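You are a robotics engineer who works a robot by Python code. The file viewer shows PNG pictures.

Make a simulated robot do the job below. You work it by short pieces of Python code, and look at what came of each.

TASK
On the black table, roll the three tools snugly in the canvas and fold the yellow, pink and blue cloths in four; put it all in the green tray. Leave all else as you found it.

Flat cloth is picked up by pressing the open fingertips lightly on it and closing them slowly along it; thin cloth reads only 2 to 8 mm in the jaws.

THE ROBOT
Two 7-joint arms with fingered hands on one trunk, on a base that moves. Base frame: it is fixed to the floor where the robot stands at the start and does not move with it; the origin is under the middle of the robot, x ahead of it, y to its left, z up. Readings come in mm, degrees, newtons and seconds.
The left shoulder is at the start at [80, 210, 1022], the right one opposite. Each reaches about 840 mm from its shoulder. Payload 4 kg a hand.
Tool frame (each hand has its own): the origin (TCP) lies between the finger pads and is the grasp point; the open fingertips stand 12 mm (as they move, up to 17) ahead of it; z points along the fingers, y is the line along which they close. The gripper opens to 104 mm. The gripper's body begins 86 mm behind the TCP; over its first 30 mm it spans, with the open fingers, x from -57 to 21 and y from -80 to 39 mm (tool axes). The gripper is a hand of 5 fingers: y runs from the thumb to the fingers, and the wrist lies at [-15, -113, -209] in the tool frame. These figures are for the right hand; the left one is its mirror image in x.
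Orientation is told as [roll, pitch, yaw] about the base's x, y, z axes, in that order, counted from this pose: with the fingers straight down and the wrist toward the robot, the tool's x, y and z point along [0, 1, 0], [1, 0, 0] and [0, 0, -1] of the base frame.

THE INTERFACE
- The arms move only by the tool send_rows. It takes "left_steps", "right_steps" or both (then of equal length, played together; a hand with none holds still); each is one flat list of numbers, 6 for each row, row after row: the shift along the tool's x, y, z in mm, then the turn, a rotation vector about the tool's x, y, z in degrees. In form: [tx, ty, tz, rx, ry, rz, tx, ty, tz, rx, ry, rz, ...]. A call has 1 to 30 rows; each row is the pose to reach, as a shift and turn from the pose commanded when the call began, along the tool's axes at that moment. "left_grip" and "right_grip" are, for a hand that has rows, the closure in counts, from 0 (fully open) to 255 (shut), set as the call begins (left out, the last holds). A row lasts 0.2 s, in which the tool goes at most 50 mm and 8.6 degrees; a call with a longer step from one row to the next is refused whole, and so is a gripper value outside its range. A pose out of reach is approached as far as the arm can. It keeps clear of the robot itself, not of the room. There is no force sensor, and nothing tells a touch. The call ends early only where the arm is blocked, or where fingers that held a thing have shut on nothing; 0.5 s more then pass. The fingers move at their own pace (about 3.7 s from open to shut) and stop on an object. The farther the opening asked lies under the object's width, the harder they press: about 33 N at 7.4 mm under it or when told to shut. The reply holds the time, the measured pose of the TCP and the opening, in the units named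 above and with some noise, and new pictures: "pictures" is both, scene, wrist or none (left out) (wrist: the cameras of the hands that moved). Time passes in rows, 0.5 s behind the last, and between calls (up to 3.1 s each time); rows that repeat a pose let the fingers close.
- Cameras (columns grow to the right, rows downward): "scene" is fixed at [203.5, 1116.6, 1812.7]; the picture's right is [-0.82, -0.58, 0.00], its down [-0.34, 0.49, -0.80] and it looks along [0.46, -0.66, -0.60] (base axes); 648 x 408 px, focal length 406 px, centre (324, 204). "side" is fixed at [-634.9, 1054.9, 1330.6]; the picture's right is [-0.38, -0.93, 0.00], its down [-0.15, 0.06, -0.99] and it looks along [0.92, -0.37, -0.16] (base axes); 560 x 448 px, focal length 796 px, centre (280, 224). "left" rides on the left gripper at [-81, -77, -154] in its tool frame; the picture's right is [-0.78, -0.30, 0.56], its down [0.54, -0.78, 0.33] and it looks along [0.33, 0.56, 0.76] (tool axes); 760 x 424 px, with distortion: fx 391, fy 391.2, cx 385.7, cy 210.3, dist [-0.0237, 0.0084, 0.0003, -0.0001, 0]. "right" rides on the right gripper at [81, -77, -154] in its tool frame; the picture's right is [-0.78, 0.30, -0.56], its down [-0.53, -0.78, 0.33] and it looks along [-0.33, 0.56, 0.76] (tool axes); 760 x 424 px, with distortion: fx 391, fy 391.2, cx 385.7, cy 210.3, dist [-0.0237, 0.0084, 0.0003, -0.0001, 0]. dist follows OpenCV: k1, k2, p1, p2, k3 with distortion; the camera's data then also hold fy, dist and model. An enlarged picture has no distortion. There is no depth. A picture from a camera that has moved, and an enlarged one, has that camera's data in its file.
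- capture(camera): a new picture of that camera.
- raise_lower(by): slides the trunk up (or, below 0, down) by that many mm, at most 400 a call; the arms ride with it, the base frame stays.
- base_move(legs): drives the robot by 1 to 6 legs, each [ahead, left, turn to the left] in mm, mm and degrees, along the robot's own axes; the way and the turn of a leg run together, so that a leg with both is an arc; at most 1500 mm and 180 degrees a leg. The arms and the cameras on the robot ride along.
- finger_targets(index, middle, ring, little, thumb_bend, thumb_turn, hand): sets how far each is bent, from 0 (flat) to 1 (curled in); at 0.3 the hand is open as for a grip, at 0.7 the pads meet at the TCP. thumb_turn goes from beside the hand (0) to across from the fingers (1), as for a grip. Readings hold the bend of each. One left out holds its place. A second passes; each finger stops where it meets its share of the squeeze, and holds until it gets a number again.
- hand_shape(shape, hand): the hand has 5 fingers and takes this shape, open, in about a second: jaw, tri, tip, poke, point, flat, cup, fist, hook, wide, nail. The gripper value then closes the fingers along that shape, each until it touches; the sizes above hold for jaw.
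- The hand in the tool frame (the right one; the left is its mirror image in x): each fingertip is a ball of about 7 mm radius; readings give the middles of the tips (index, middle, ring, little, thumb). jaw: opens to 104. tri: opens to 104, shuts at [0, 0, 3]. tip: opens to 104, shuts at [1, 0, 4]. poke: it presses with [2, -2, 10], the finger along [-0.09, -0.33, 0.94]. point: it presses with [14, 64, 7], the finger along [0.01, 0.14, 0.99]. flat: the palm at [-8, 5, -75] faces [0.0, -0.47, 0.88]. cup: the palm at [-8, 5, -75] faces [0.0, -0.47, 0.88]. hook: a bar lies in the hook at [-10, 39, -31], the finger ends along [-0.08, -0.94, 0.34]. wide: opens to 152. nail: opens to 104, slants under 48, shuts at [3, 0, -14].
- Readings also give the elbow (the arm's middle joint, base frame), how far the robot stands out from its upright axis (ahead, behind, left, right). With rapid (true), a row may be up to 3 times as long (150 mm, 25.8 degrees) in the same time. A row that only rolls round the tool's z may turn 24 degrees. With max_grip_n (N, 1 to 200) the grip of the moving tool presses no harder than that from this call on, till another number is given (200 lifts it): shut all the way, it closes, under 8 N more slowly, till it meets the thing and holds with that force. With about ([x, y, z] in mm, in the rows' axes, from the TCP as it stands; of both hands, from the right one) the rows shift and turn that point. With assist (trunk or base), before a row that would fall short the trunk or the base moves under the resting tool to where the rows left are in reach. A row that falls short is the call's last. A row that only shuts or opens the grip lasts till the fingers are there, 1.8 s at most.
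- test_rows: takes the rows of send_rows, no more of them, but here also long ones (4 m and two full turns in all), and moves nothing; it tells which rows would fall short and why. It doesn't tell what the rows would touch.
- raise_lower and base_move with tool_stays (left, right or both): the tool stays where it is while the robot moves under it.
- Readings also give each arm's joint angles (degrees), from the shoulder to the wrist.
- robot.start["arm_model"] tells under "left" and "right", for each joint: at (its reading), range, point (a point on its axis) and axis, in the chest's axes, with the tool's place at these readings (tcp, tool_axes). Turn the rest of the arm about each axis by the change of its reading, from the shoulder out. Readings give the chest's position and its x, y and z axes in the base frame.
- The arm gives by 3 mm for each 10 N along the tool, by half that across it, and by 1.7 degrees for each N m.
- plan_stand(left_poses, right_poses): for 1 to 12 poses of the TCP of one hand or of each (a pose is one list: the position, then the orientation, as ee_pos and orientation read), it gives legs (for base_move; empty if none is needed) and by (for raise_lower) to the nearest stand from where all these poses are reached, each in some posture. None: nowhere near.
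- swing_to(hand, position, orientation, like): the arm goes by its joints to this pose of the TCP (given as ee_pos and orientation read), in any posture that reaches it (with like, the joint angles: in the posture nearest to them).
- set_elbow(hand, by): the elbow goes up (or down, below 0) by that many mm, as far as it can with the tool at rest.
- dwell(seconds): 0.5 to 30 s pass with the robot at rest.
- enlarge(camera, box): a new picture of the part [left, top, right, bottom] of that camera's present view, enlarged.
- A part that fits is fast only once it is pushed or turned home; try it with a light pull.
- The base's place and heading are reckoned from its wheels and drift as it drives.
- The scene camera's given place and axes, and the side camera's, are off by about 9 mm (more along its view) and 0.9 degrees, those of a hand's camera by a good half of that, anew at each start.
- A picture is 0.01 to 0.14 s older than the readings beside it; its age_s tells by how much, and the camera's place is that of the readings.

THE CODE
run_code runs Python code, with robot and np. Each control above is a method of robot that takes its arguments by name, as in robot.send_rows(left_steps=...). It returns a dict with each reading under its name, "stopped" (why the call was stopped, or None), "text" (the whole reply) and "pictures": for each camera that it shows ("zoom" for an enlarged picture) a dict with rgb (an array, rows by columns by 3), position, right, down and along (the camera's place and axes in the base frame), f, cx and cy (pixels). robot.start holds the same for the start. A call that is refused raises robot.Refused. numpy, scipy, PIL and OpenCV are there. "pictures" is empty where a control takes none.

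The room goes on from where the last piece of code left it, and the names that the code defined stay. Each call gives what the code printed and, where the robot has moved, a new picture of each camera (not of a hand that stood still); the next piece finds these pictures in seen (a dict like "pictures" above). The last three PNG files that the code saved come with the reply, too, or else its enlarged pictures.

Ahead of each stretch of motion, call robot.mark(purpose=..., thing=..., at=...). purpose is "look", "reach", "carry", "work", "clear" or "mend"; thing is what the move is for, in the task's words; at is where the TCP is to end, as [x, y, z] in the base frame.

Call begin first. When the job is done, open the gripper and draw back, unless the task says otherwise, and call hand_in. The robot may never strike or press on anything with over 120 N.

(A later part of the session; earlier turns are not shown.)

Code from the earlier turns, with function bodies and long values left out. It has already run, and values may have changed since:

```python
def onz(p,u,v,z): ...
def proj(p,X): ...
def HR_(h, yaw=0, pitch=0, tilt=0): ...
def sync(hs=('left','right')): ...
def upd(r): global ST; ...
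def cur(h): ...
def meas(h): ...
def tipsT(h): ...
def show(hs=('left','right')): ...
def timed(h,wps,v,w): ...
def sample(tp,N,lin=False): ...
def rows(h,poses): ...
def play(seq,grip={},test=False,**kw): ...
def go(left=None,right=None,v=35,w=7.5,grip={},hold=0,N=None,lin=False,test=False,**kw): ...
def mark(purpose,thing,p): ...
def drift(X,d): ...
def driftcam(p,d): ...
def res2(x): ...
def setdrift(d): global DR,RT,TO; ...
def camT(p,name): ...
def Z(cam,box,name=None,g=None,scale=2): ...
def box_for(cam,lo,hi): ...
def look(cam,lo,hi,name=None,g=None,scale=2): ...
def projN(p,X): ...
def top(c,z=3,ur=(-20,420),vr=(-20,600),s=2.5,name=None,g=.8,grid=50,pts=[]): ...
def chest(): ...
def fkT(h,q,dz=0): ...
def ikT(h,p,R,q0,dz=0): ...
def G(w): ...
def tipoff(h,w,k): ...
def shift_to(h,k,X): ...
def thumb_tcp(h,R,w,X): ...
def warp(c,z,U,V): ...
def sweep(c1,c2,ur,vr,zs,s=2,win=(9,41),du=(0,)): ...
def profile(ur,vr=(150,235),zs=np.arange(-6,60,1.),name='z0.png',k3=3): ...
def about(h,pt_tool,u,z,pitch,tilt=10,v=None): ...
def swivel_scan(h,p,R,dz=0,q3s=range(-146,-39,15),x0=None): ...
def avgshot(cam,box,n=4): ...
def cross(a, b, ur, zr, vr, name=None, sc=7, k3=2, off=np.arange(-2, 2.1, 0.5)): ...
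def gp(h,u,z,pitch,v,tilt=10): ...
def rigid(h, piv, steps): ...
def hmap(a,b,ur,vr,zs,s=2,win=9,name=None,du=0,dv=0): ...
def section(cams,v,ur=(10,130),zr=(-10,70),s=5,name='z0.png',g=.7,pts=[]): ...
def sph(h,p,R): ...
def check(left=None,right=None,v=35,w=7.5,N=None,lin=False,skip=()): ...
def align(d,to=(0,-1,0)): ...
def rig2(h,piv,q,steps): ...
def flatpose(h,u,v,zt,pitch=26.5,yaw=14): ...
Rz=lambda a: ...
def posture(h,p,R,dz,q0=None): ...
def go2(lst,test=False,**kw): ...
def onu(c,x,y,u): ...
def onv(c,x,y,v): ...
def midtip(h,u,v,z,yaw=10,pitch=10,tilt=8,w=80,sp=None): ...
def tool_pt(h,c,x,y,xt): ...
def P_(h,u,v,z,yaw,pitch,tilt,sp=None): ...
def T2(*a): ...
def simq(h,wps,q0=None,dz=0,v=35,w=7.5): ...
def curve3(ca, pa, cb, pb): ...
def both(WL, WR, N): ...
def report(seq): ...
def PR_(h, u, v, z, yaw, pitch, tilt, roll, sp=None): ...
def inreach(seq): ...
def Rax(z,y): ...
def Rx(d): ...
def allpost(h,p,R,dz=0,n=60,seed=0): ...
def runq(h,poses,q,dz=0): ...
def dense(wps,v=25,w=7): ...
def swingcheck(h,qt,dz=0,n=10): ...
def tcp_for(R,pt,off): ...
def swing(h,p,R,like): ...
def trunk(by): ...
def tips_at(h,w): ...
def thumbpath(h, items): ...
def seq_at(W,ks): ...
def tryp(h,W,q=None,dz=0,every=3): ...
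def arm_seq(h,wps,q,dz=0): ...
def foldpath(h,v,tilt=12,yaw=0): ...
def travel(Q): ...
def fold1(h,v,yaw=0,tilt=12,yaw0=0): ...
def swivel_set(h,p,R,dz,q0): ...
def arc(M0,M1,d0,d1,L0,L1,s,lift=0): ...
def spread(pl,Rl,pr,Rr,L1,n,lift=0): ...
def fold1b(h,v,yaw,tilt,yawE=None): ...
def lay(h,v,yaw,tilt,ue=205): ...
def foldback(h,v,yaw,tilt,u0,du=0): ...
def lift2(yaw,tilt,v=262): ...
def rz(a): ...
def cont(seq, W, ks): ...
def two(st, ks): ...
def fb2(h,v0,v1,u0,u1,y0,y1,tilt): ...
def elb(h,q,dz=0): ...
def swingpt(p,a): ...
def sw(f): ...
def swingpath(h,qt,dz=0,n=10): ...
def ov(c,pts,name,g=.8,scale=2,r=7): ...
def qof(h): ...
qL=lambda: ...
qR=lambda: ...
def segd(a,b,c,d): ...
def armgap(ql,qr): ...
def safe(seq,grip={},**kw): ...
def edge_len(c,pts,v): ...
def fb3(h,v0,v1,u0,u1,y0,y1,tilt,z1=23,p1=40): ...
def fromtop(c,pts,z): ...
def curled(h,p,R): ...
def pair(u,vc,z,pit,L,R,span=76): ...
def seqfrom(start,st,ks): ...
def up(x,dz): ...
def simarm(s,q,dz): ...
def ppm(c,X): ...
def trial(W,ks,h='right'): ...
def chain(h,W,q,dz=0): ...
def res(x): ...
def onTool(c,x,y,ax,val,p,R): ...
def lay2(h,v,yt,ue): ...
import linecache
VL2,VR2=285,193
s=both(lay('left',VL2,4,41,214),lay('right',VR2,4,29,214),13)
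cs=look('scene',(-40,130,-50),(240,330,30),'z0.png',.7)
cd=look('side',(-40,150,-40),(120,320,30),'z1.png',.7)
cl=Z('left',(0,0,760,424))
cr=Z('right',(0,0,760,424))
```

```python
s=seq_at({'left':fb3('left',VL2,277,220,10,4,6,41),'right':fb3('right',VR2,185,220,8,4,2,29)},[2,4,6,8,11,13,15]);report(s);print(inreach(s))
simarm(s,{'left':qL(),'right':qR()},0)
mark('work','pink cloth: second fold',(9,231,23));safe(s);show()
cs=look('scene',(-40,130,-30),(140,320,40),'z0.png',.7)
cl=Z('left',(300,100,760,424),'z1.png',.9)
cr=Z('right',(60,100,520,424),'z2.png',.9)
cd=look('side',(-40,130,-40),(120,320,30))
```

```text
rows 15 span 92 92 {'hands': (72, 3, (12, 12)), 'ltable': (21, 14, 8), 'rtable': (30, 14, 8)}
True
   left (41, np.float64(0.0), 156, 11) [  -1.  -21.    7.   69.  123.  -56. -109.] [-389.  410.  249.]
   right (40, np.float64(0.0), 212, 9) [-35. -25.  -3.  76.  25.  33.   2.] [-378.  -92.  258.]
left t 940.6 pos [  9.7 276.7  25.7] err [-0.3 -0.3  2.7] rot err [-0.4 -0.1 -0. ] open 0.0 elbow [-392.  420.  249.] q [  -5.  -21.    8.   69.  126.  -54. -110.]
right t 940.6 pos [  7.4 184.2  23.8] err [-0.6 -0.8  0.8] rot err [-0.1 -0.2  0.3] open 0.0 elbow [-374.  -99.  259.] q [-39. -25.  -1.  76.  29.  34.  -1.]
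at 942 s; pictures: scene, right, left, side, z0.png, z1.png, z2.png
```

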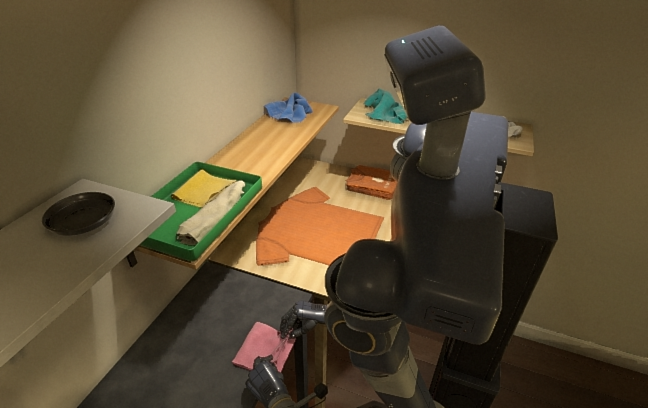

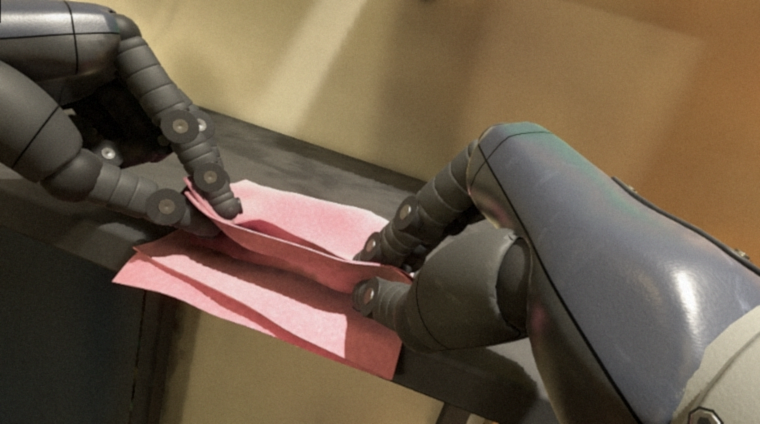

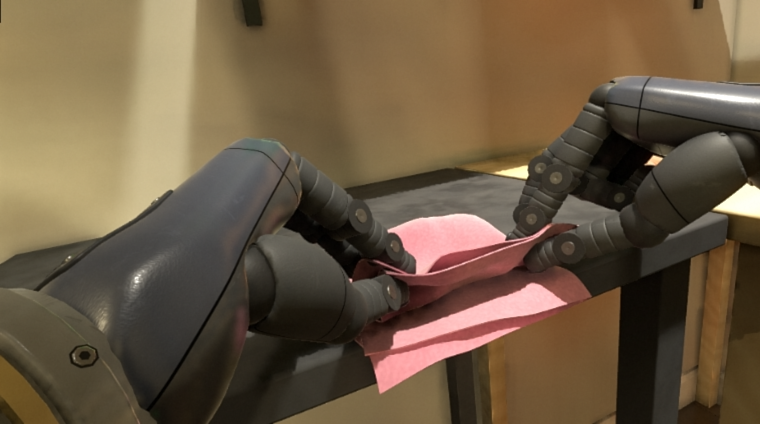

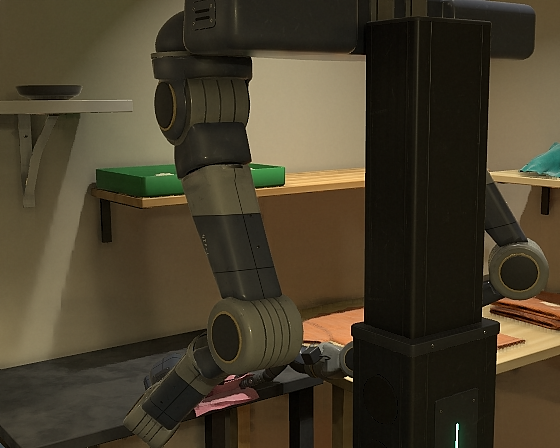

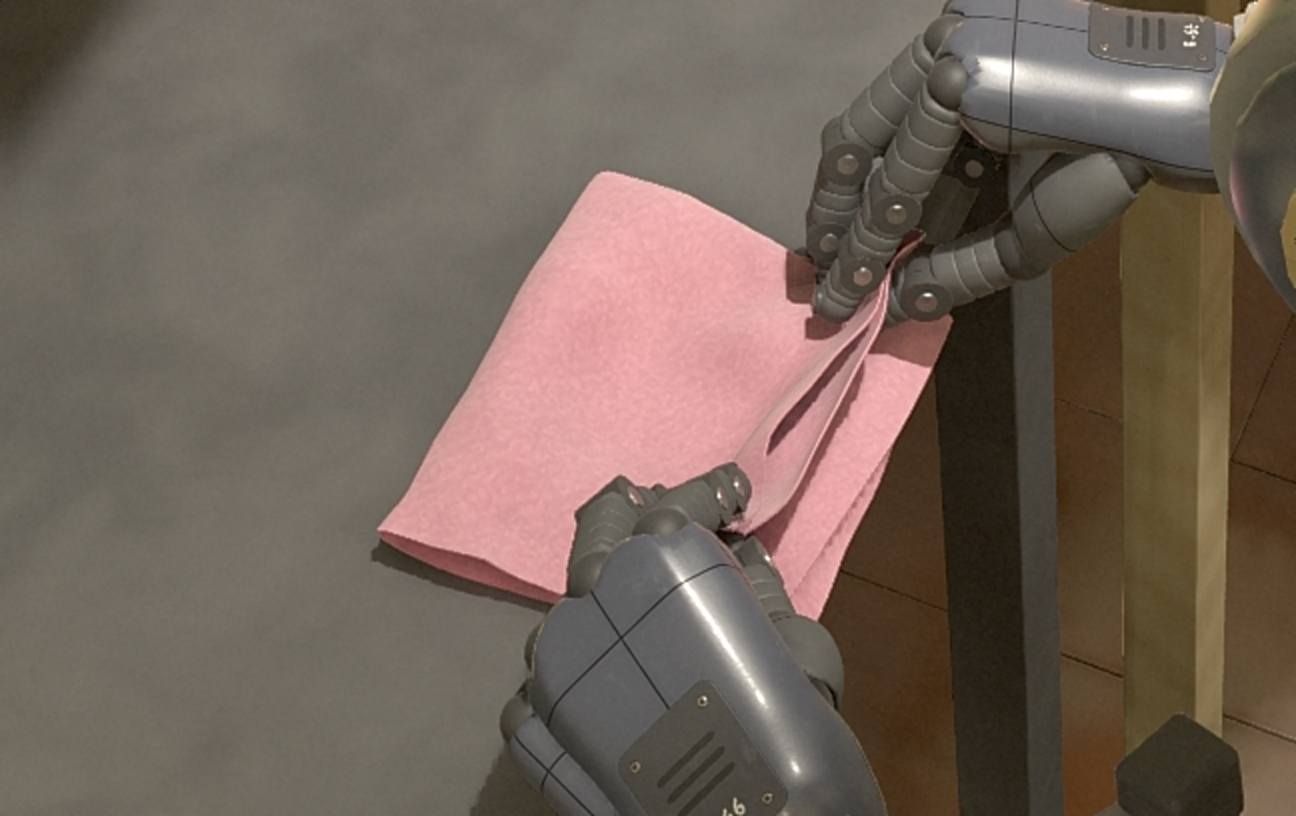

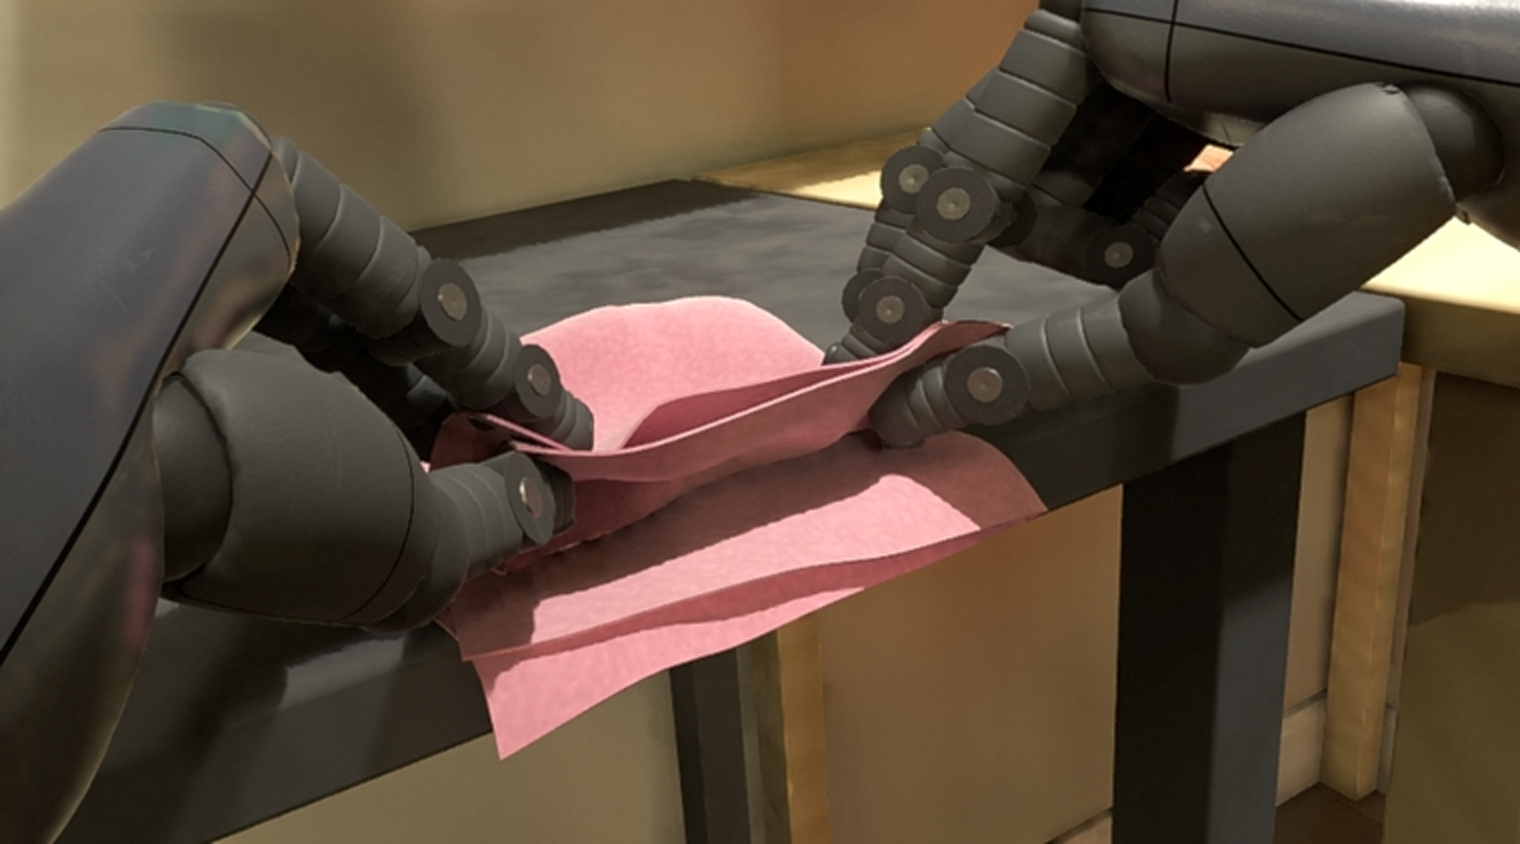

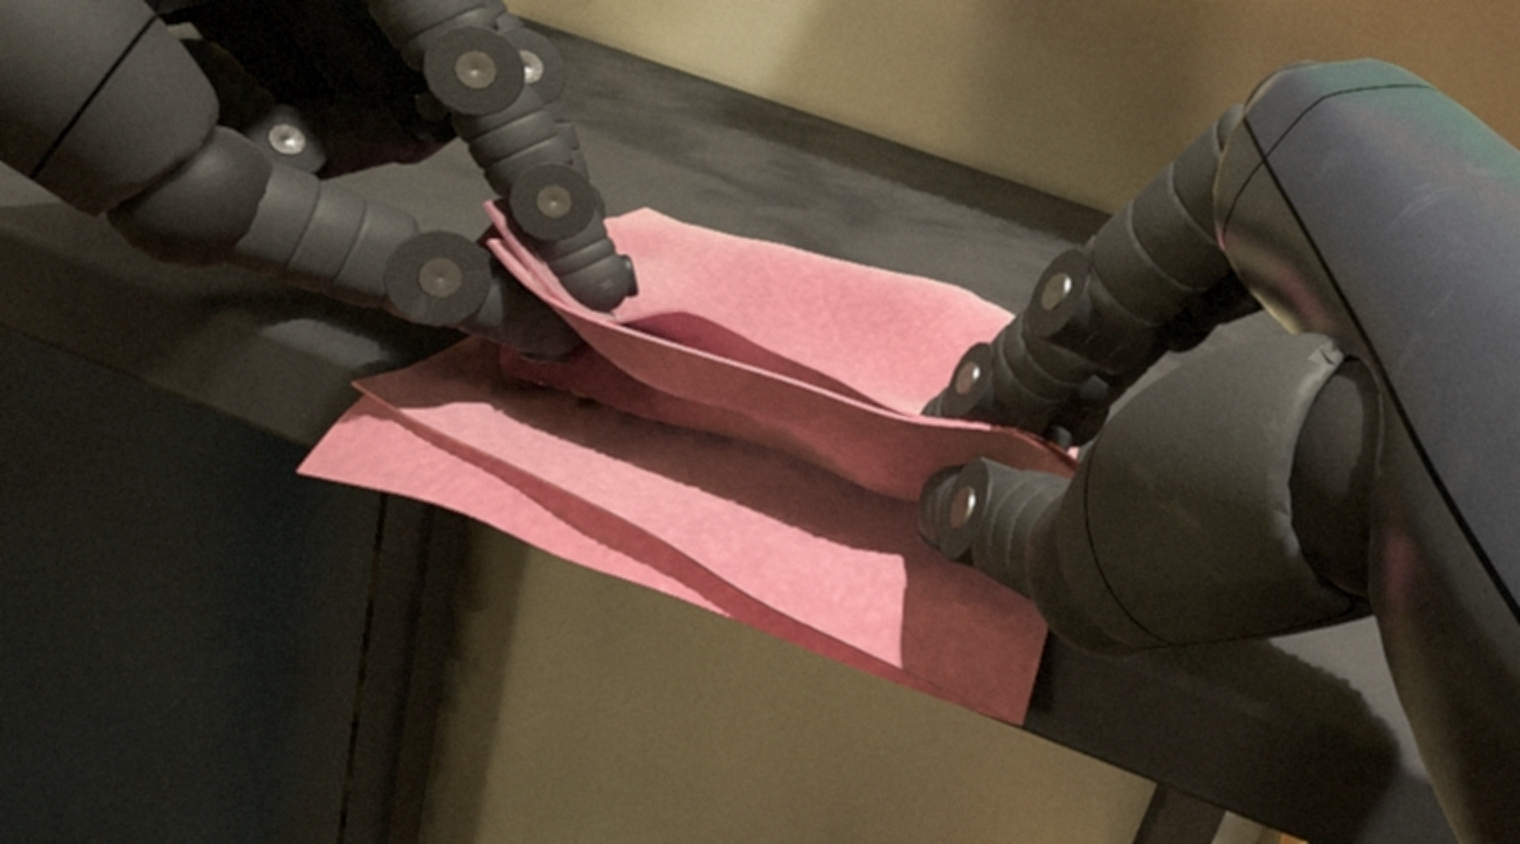

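```python
print('L1',T2((cl,500,758),(cr,298,472)),'L2',T2((cl,464,658),(cr,353,383)),'low apex',T2((cl,1045,510),(cr,1023,722),(cs,951,320)))
print('L4',T2((cl,478,413),(cr,487,203)),'L3',T2((cl,505,440),(cr,490,243)),'held apex',T2((cl,1010,326),(cs,921,233)))
E=np.array(curve3(cr,[(560,305),(640,335),(740,365),(840,395),(920,420),(990,427)],cl,[(505,440),(560,452),(640,452),(720,425),(800,392),(880,365),(920,340),(945,322),(1000,324)]));print(E)
print('far L',T2((cr,645,208),(cs,379,530)),'far R',T2((cl,715,297),(cs,605,172)))
print(np.array(curve3(cr,[(298,472),(420,500),(560,555),(730,617),(900,682),(1023,722)],cl,[(500,758),(600,700),(700,657),(860,590),(960,550),(1045,510)])))
print(np.array(curve3(cr,[(353,383),(480,452),(620,515),(760,600),(900,665)],cl,[(464,658),(560,638),(650,606),(800,570),(930,543),(1045,510)])))
print(tipsT('left')[[0,1,4]].round(1),tipsT('right')[[0,1,4]].round(1))
top(cs,6,(-60,160),(130,330),4,'z0.png',grid=20)
```

```text
L1 (array([-23.3, 297.6,  -9.5]), [0.6, 0.6]) L2 (array([-12.4, 298.3,   3.7]), [0.3, 0.3]) low apex (array([-16.3, 163.5,  -9. ]), [1.8, 0.7, 1.3])
L4 (array([ -0. , 285.6,  41.4]), [0.6, 0.6]) L3 (array([ -2.5, 282.1,  35.6]), [1.0, 1.0]) held apex (array([ -7.7, 165. ,  32.6]), [1.4, 1.4])
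[[-10.8 261.7  31.5   0. ]
 [  5.3 254.3  23.5   0. ]
 [ 37.2 245.7   9.4   0. ]
 [ 82.9 233.6 -10.8   0. ]
 [ -2.  196.6  30.    0. ]
 [ -1.4 184.5  32.9   0. ]]
far L (array([102.8, 308.9,  15.1]), [0.4, 0.4]) far R (array([102.2, 170.3,  17.2]), [0.6, 0.6])
[[-23.3 297.6  -9.5   0.6]
 [-13.9 280.8 -14.1   0. ]
 [ 12.1 265.9 -34.9   0. ]
 [ 25.1 230.2 -44.2   0. ]
 [ 40.2 190.5 -55.9   0. ]
 [  7.3 161.7 -27.9   0. ]]
[[-17.1 294.4   6.5   0. ]
 [-35.9 255.4  15.9   0. ]
 [-24.  236.9   5.8   0. ]
 [-40.4 205.5  12.7   0. ]
 [-29.1 184.4   2.6   0.3]]
[[  7.  265.8  29.1]
 [ 15.2 280.7  18.3]
 [  4.9 274.3  19.7]] [[  8.2 192.6  25.4]
 [ 15.  179.7  18.8]
 [  2.  186.1  15.8]]
at 942 s; pictures: z0.png
```

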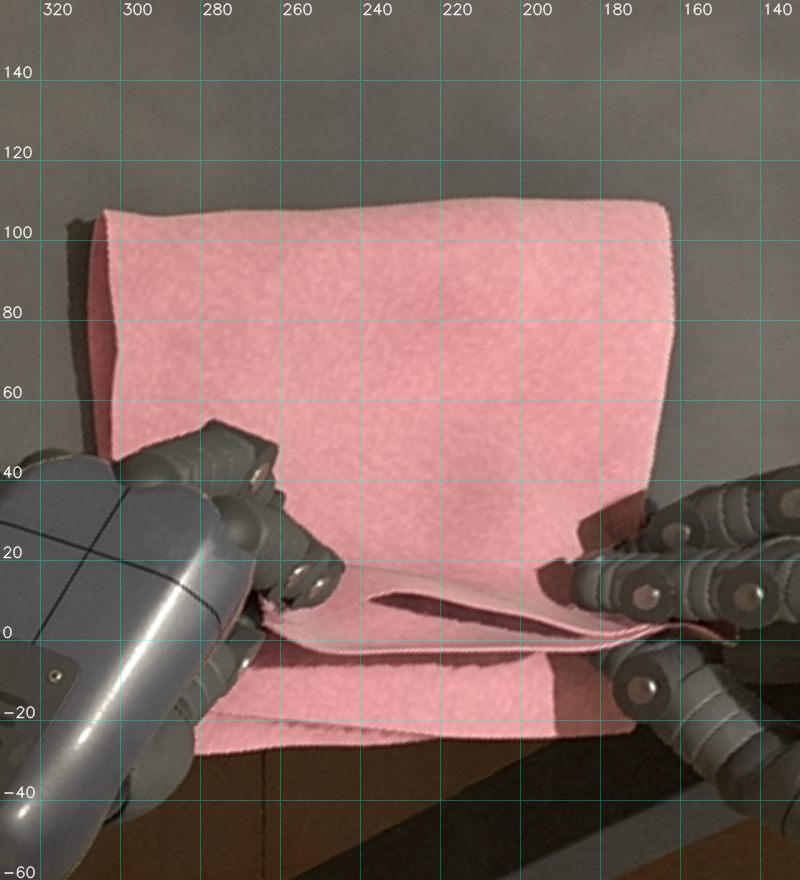

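```python
(pl,RL),(pr_,RR)=cur('left'),cur('right')
tl=pl+[0,0,2]+RL@tips_at('left',0)[2];tr=pr_+RR@tips_at('right',0)[2];print(tl,tr)
WL=thumbpath('left',[(tl+[-2,1,0],RL,14),(tl+[-10,14,0],RL,31),(tl+[-27,32,0],RL,47),(tl+[-54,36,-6],RL,52)])
WR=thumbpath('right',[(tr+[-1,-1,0],RR,14),(tr+[-11,-6,1],RR,31),(tr+[-33,-16,1],RR,47),(tr+[-53,-18,-6],RR,52)])
s=seq_at({'left':WL,'right':WR},[3,6,9,11]);report(s)
mark('clear','pink cloth',WL[-1][0]);safe(s,{'left':G(54),'right':G(54)});show()
cs=look('scene',(-40,130,-30),(140,320,40));top(cs,6,(-60,160),(130,330),4,'z0.png',grid=20)
cl=Z('left',(340,130,720,424),'z1.png',.8)
cr=Z('right',(60,130,440,424),'z2.png',.8)
```

```text
[  5.1 275.5  18.1] [  3.5 186.3  15.8]
rows 11 span 92 143 {'hands': (73, 0, (12, 12)), 'ltable': (23, 0, 8), 'rtable': (31, 0, 8)}
left t 945.8 pos [-23.7 309.9  35.8] err [ 0.5 -1.1  0.1] rot err [-0.2  0.1 -0.1] open 55.2 elbow [-418.  422.  263.] q [  -6.  -27.   15.   73.  124.  -60. -107.]
right t 945.8 pos [-24.4 166.5  34. ] err [ 0.6 -1.2  0.3] rot err [-0.2 -0.1  0.2] open 55.0 elbow [-398. -117.  277.] q [-38. -32.  -3.  81.  28.  36.  -1.]
at 946 s; pictures: scene, right, left, side, z0.png, z1.png, z2.png
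```

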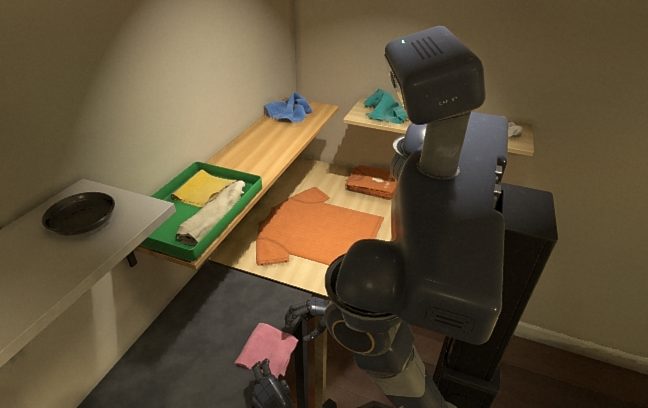

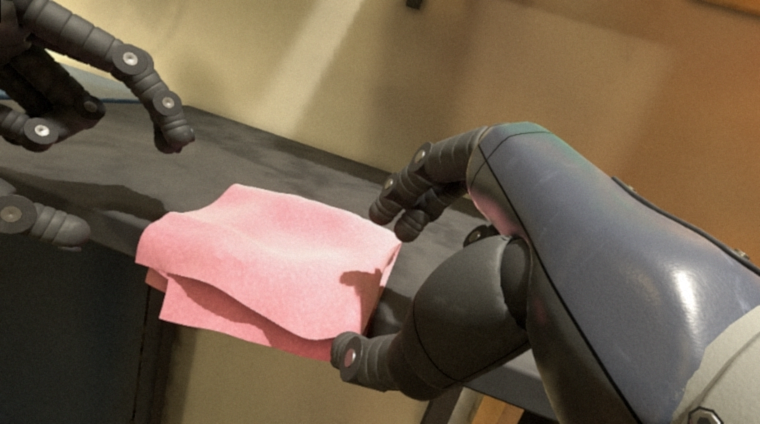

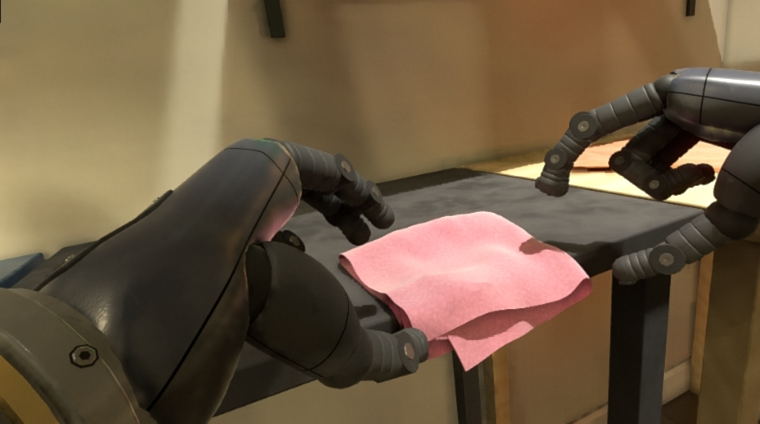

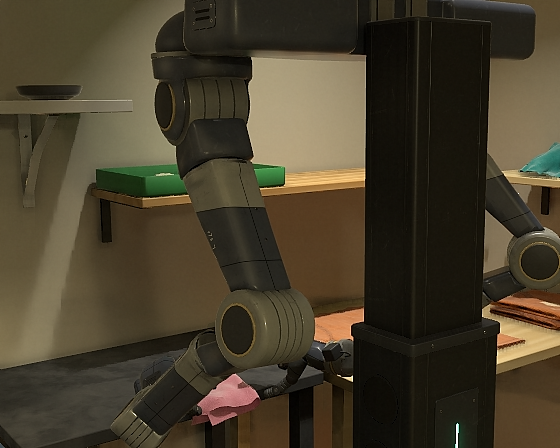

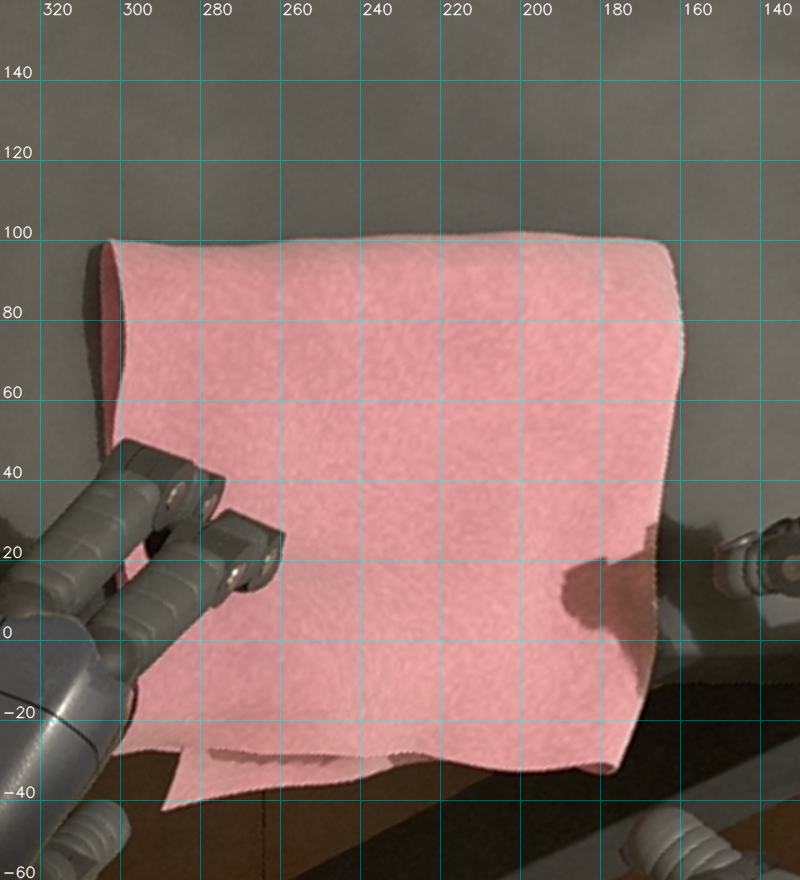

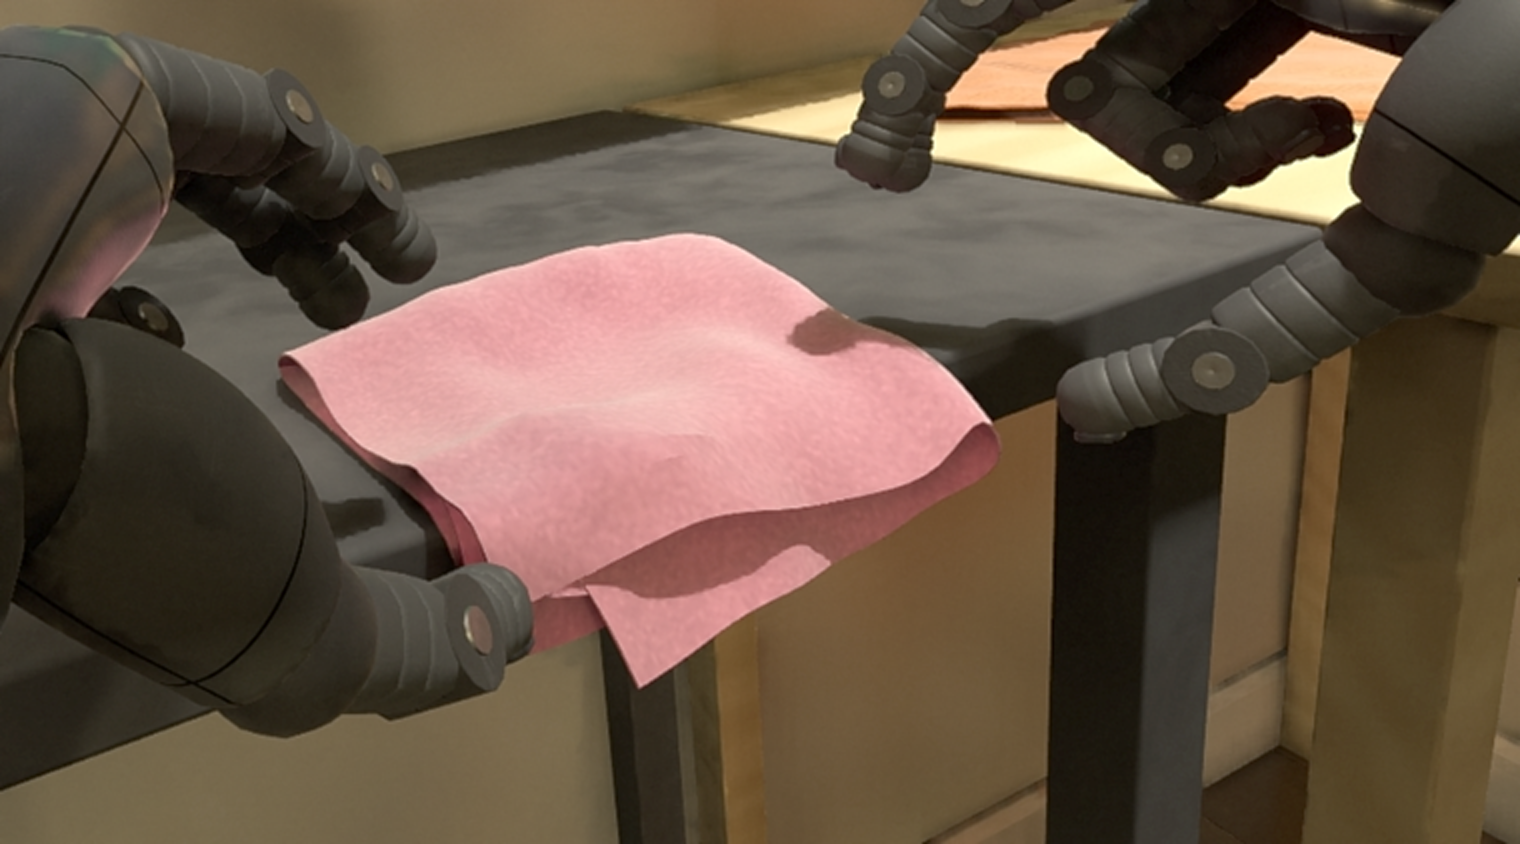

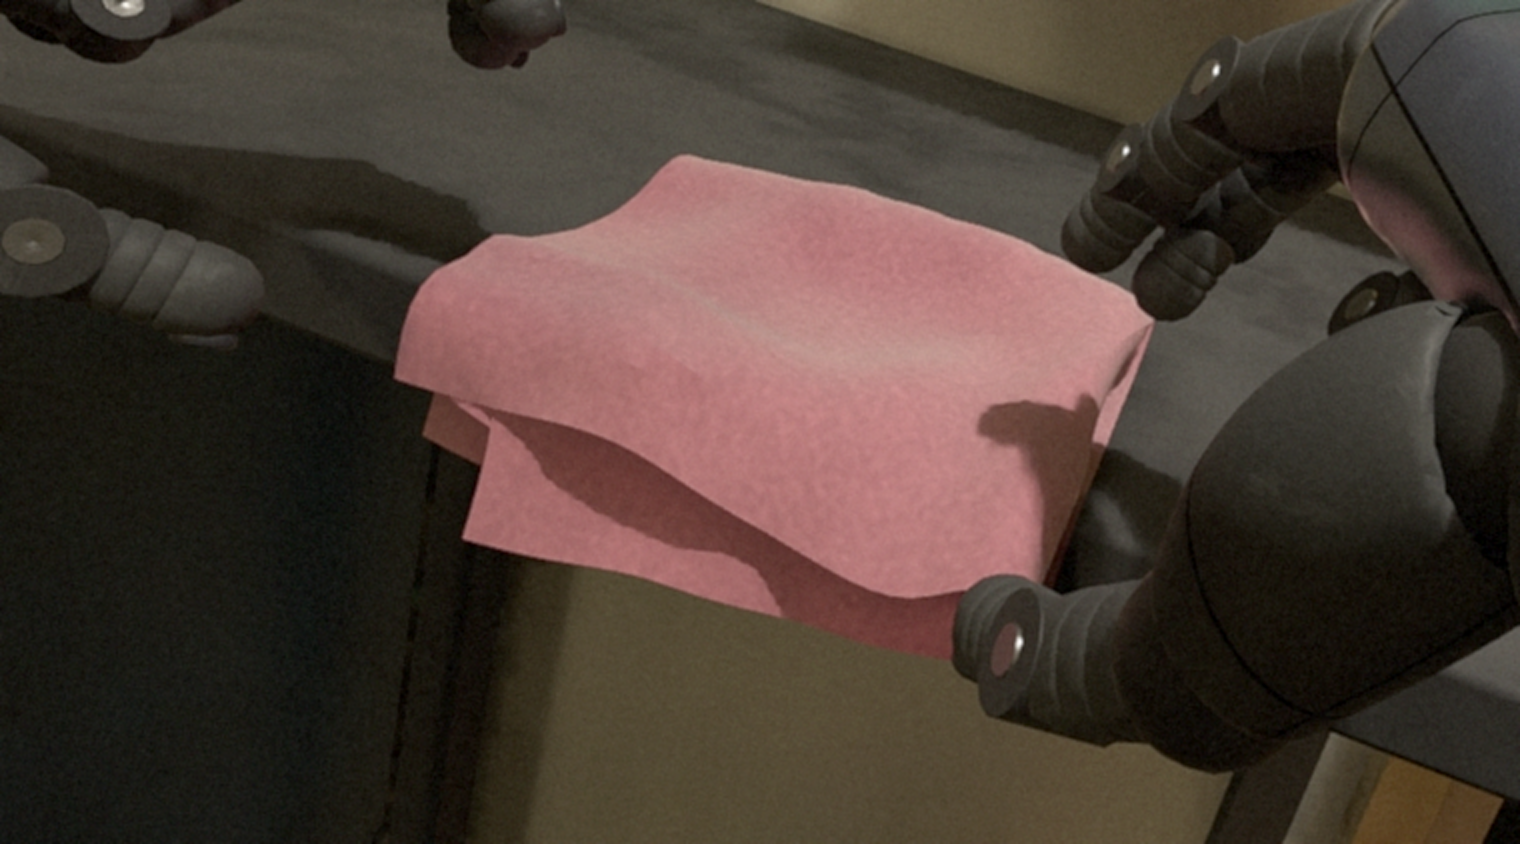

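```python
cd=look('side',(-50,140,-40),(20,320,20),'z1.png',.7)
def fromtop(c,pts,z): return [tuple(2*proj(c,np.array([u,v,z],float))) for u,v in pts]
print('L3',T2((cl,640,687),(cr,463,539),(cs,*fromtop(cs,[(-42.5,289.5)],6)[0])))
print('L4',T2((cr,395,378),(cs,*fromtop(cs,[(-28.5,302)],6)[0])))
print('apex',T2((cl,1000,445),(cs,*fromtop(cs,[(-33,176)],6)[0])))
print('L1',[onv(cr,423/2,435/2,v).round() for v in(294,297,300)])
hem=fromtop(cs,[(-42.5,289.5),(-39,270),(-35.5,247),(-32,228),(-32,205),(-33,177)],6)
print(np.array(curve3(cl,[(700,648),(780,595),(860,548),(930,508),(990,472)],cs,hem)))
cl5=Z('left',(420,240,620,390),'z0.png',.6)
```

```text
L3 (array([-31.5, 271.6, -29.5]), [1.0, 0.6, 0.5])
L4 (array([-24.4, 295.3,  -7.7]), [0.1, 0.1])
apex (array([-27.3, 168.3,  -8.9]), [1.8, 1.8])
L1 [array([-17., 294., -23.]), array([-13., 297., -26.]), array([-10., 300., -29.])]
[[-30.  256.9 -26.3   0. ]
 [-27.  234.1 -24.3   0.1]
 [-22.7 208.  -24.3   0. ]
 [-24.1 188.9 -20.    0.1]
 [-26.2 172.6 -15.2   0.1]]
at 946 s; pictures: z1.png, z0.png
```

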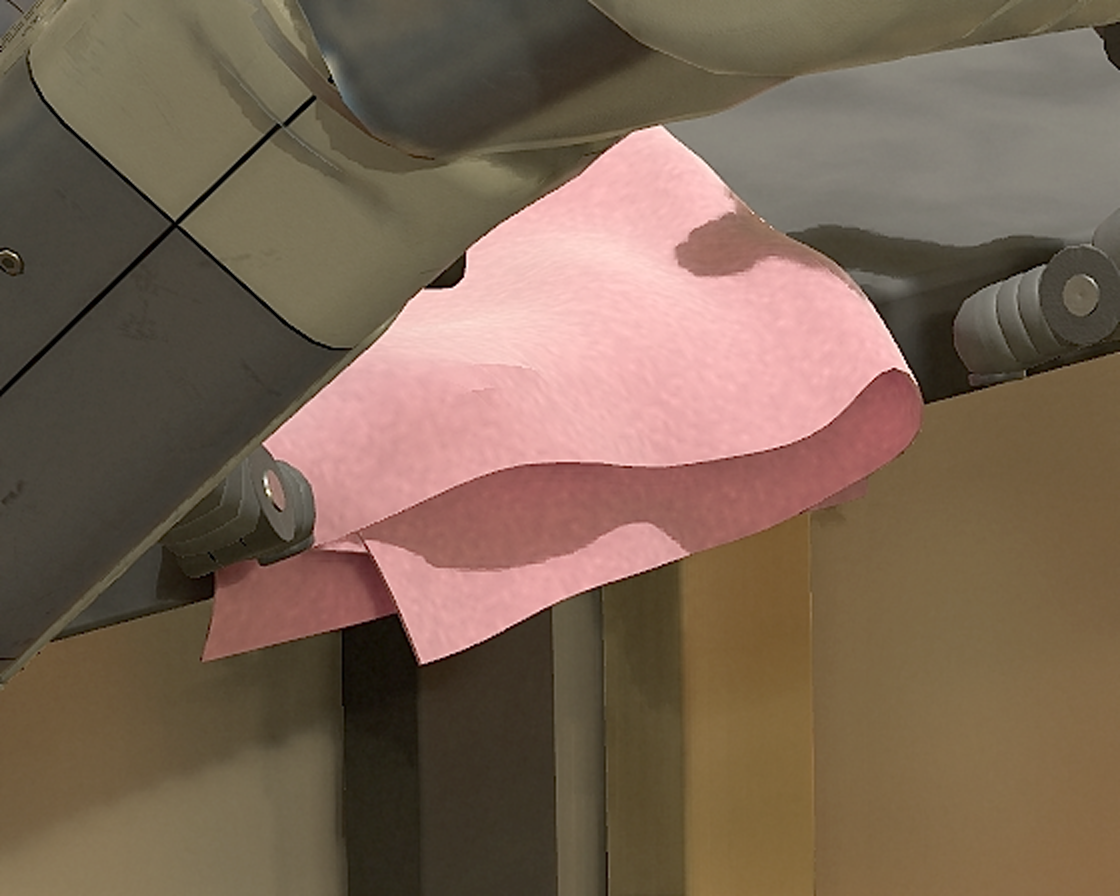

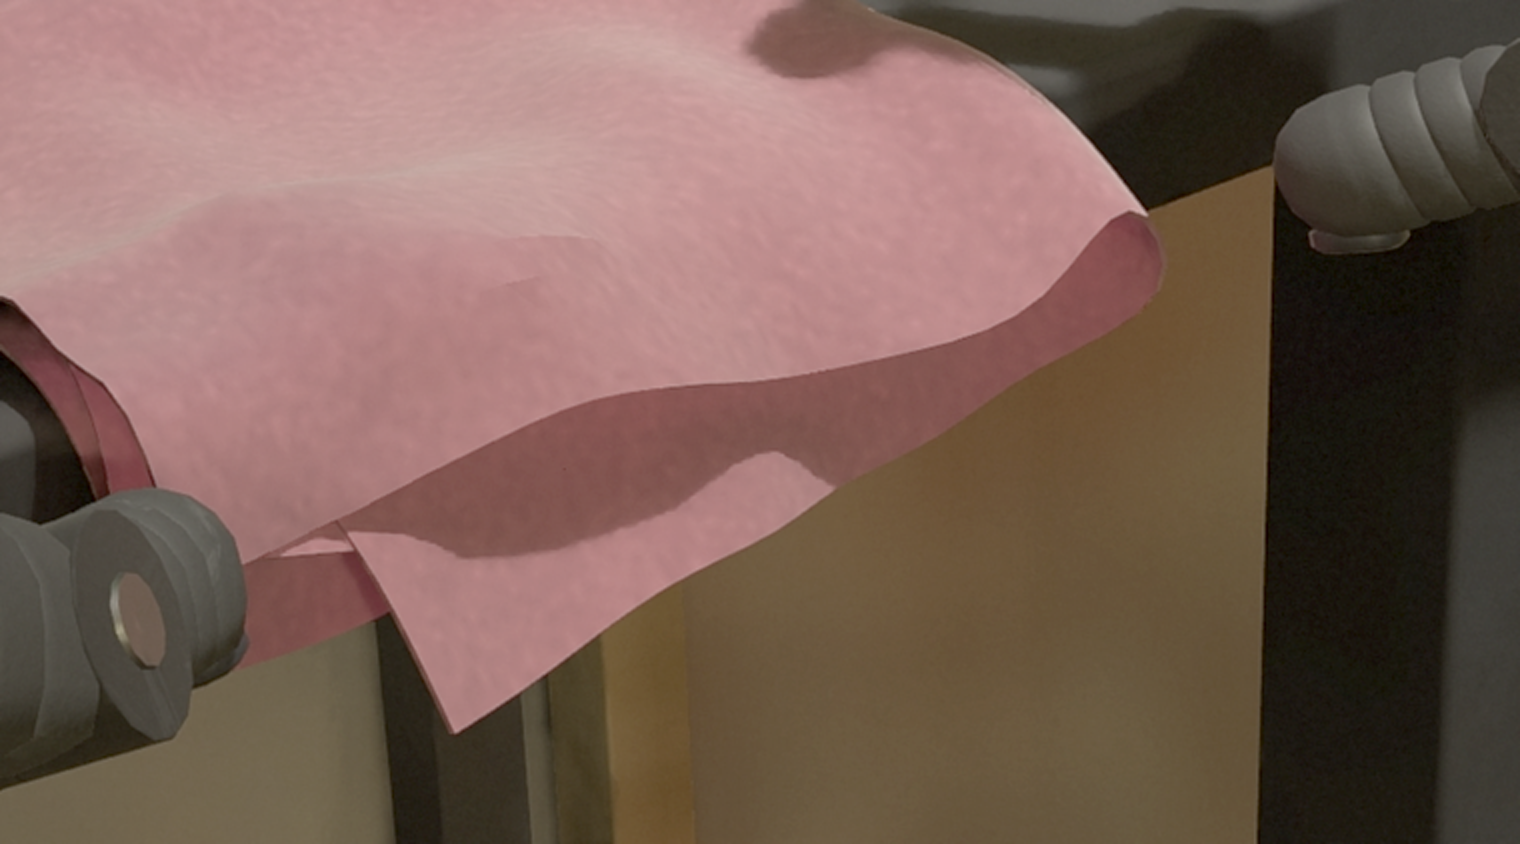

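```python
print('L1',T2((cd,203,660),(cr,423,435)),'low apex',[onv(cd,868/2,495/2,v).round() for v in(161,164,167)])
w=84;RL=HR_('left',12,68,20);RR=HR_('right',10,68,16);RL0=HR_('left',8,48,34);RR0=HR_('right',6,48,25)
def tp(h,v,R0_,R,dv): return thumbpath(h,[((-68,v+dv,-12),R0_,70),((-58,v+dv*.4,-41),R,w),((-9,v,-42),R,w)])
s=seq_at({'left':tp('left',260,RL0,RL,34),'right':tp('right',184,RR0,RR,-16)},[3,8,12]);report(s);print(inreach(s));simarm(s,{'left':qL(),'right':qR()},0)
mark('reach','pink cloth: all four layers at the table edge',s['left'][-1][0]);safe(s,{'left':G(83),'right':G(83)});show();print(tipsT('left')[4],tipsT('right')[4])
cl=Z('left',(360,160,720,424),'z0.png',.7)
cr=Z('right',(40,160,400,424),'z1.png',.7)
cd=look('side',(-50,140,-50),(20,320,20),'z2.png',.7)
```

```text
L1 (array([-10.1, 299.7, -29.7]), [0.7, 0.7]) low apex [array([ -3., 161., -37.]), array([ -7., 164., -35.]), array([-12., 167., -33.])]
rows 12 span 72 136 {'ltable': (11, 11, 8), 'hands': (38, 11, (0, 0)), 'rtable': (14, 11, 8)}
True
   left (10, np.float64(0.0), 130, 7) [  18.  -11.  -16.   37.  149.  -82. -161.] [-341.  393.  232.]
   right (31, np.float64(0.0), 234, 7) [-33.  -8. -12.  36.  21.  79.  -6.] [-311.  -44.  227.]
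left t 948.8 pos [  6.6 257.    5.5] err [-0.4 -0.6  0.1] rot err [-0.1  0.2 -0.2] open 85.0 elbow [-340.  375.  234.] q [  32.  -12.  -21.   37.  139.  -84. -159.]
right t 948.8 pos [  8.1 184.8   5.4] err [ 1.1 -1.2 -0. ] rot err [ 0.1  0.  -0.1] open 84.4 elbow [-312.  -42.  228.] q [-32.  -8. -12.  36.  20.  80.  -5.]
[-10.9 259.  -43.3] [ -8.8 182.7 -42.3]
at 949 s; pictures: scene, right, left, side, z0.png, z1.png, z2.png
```

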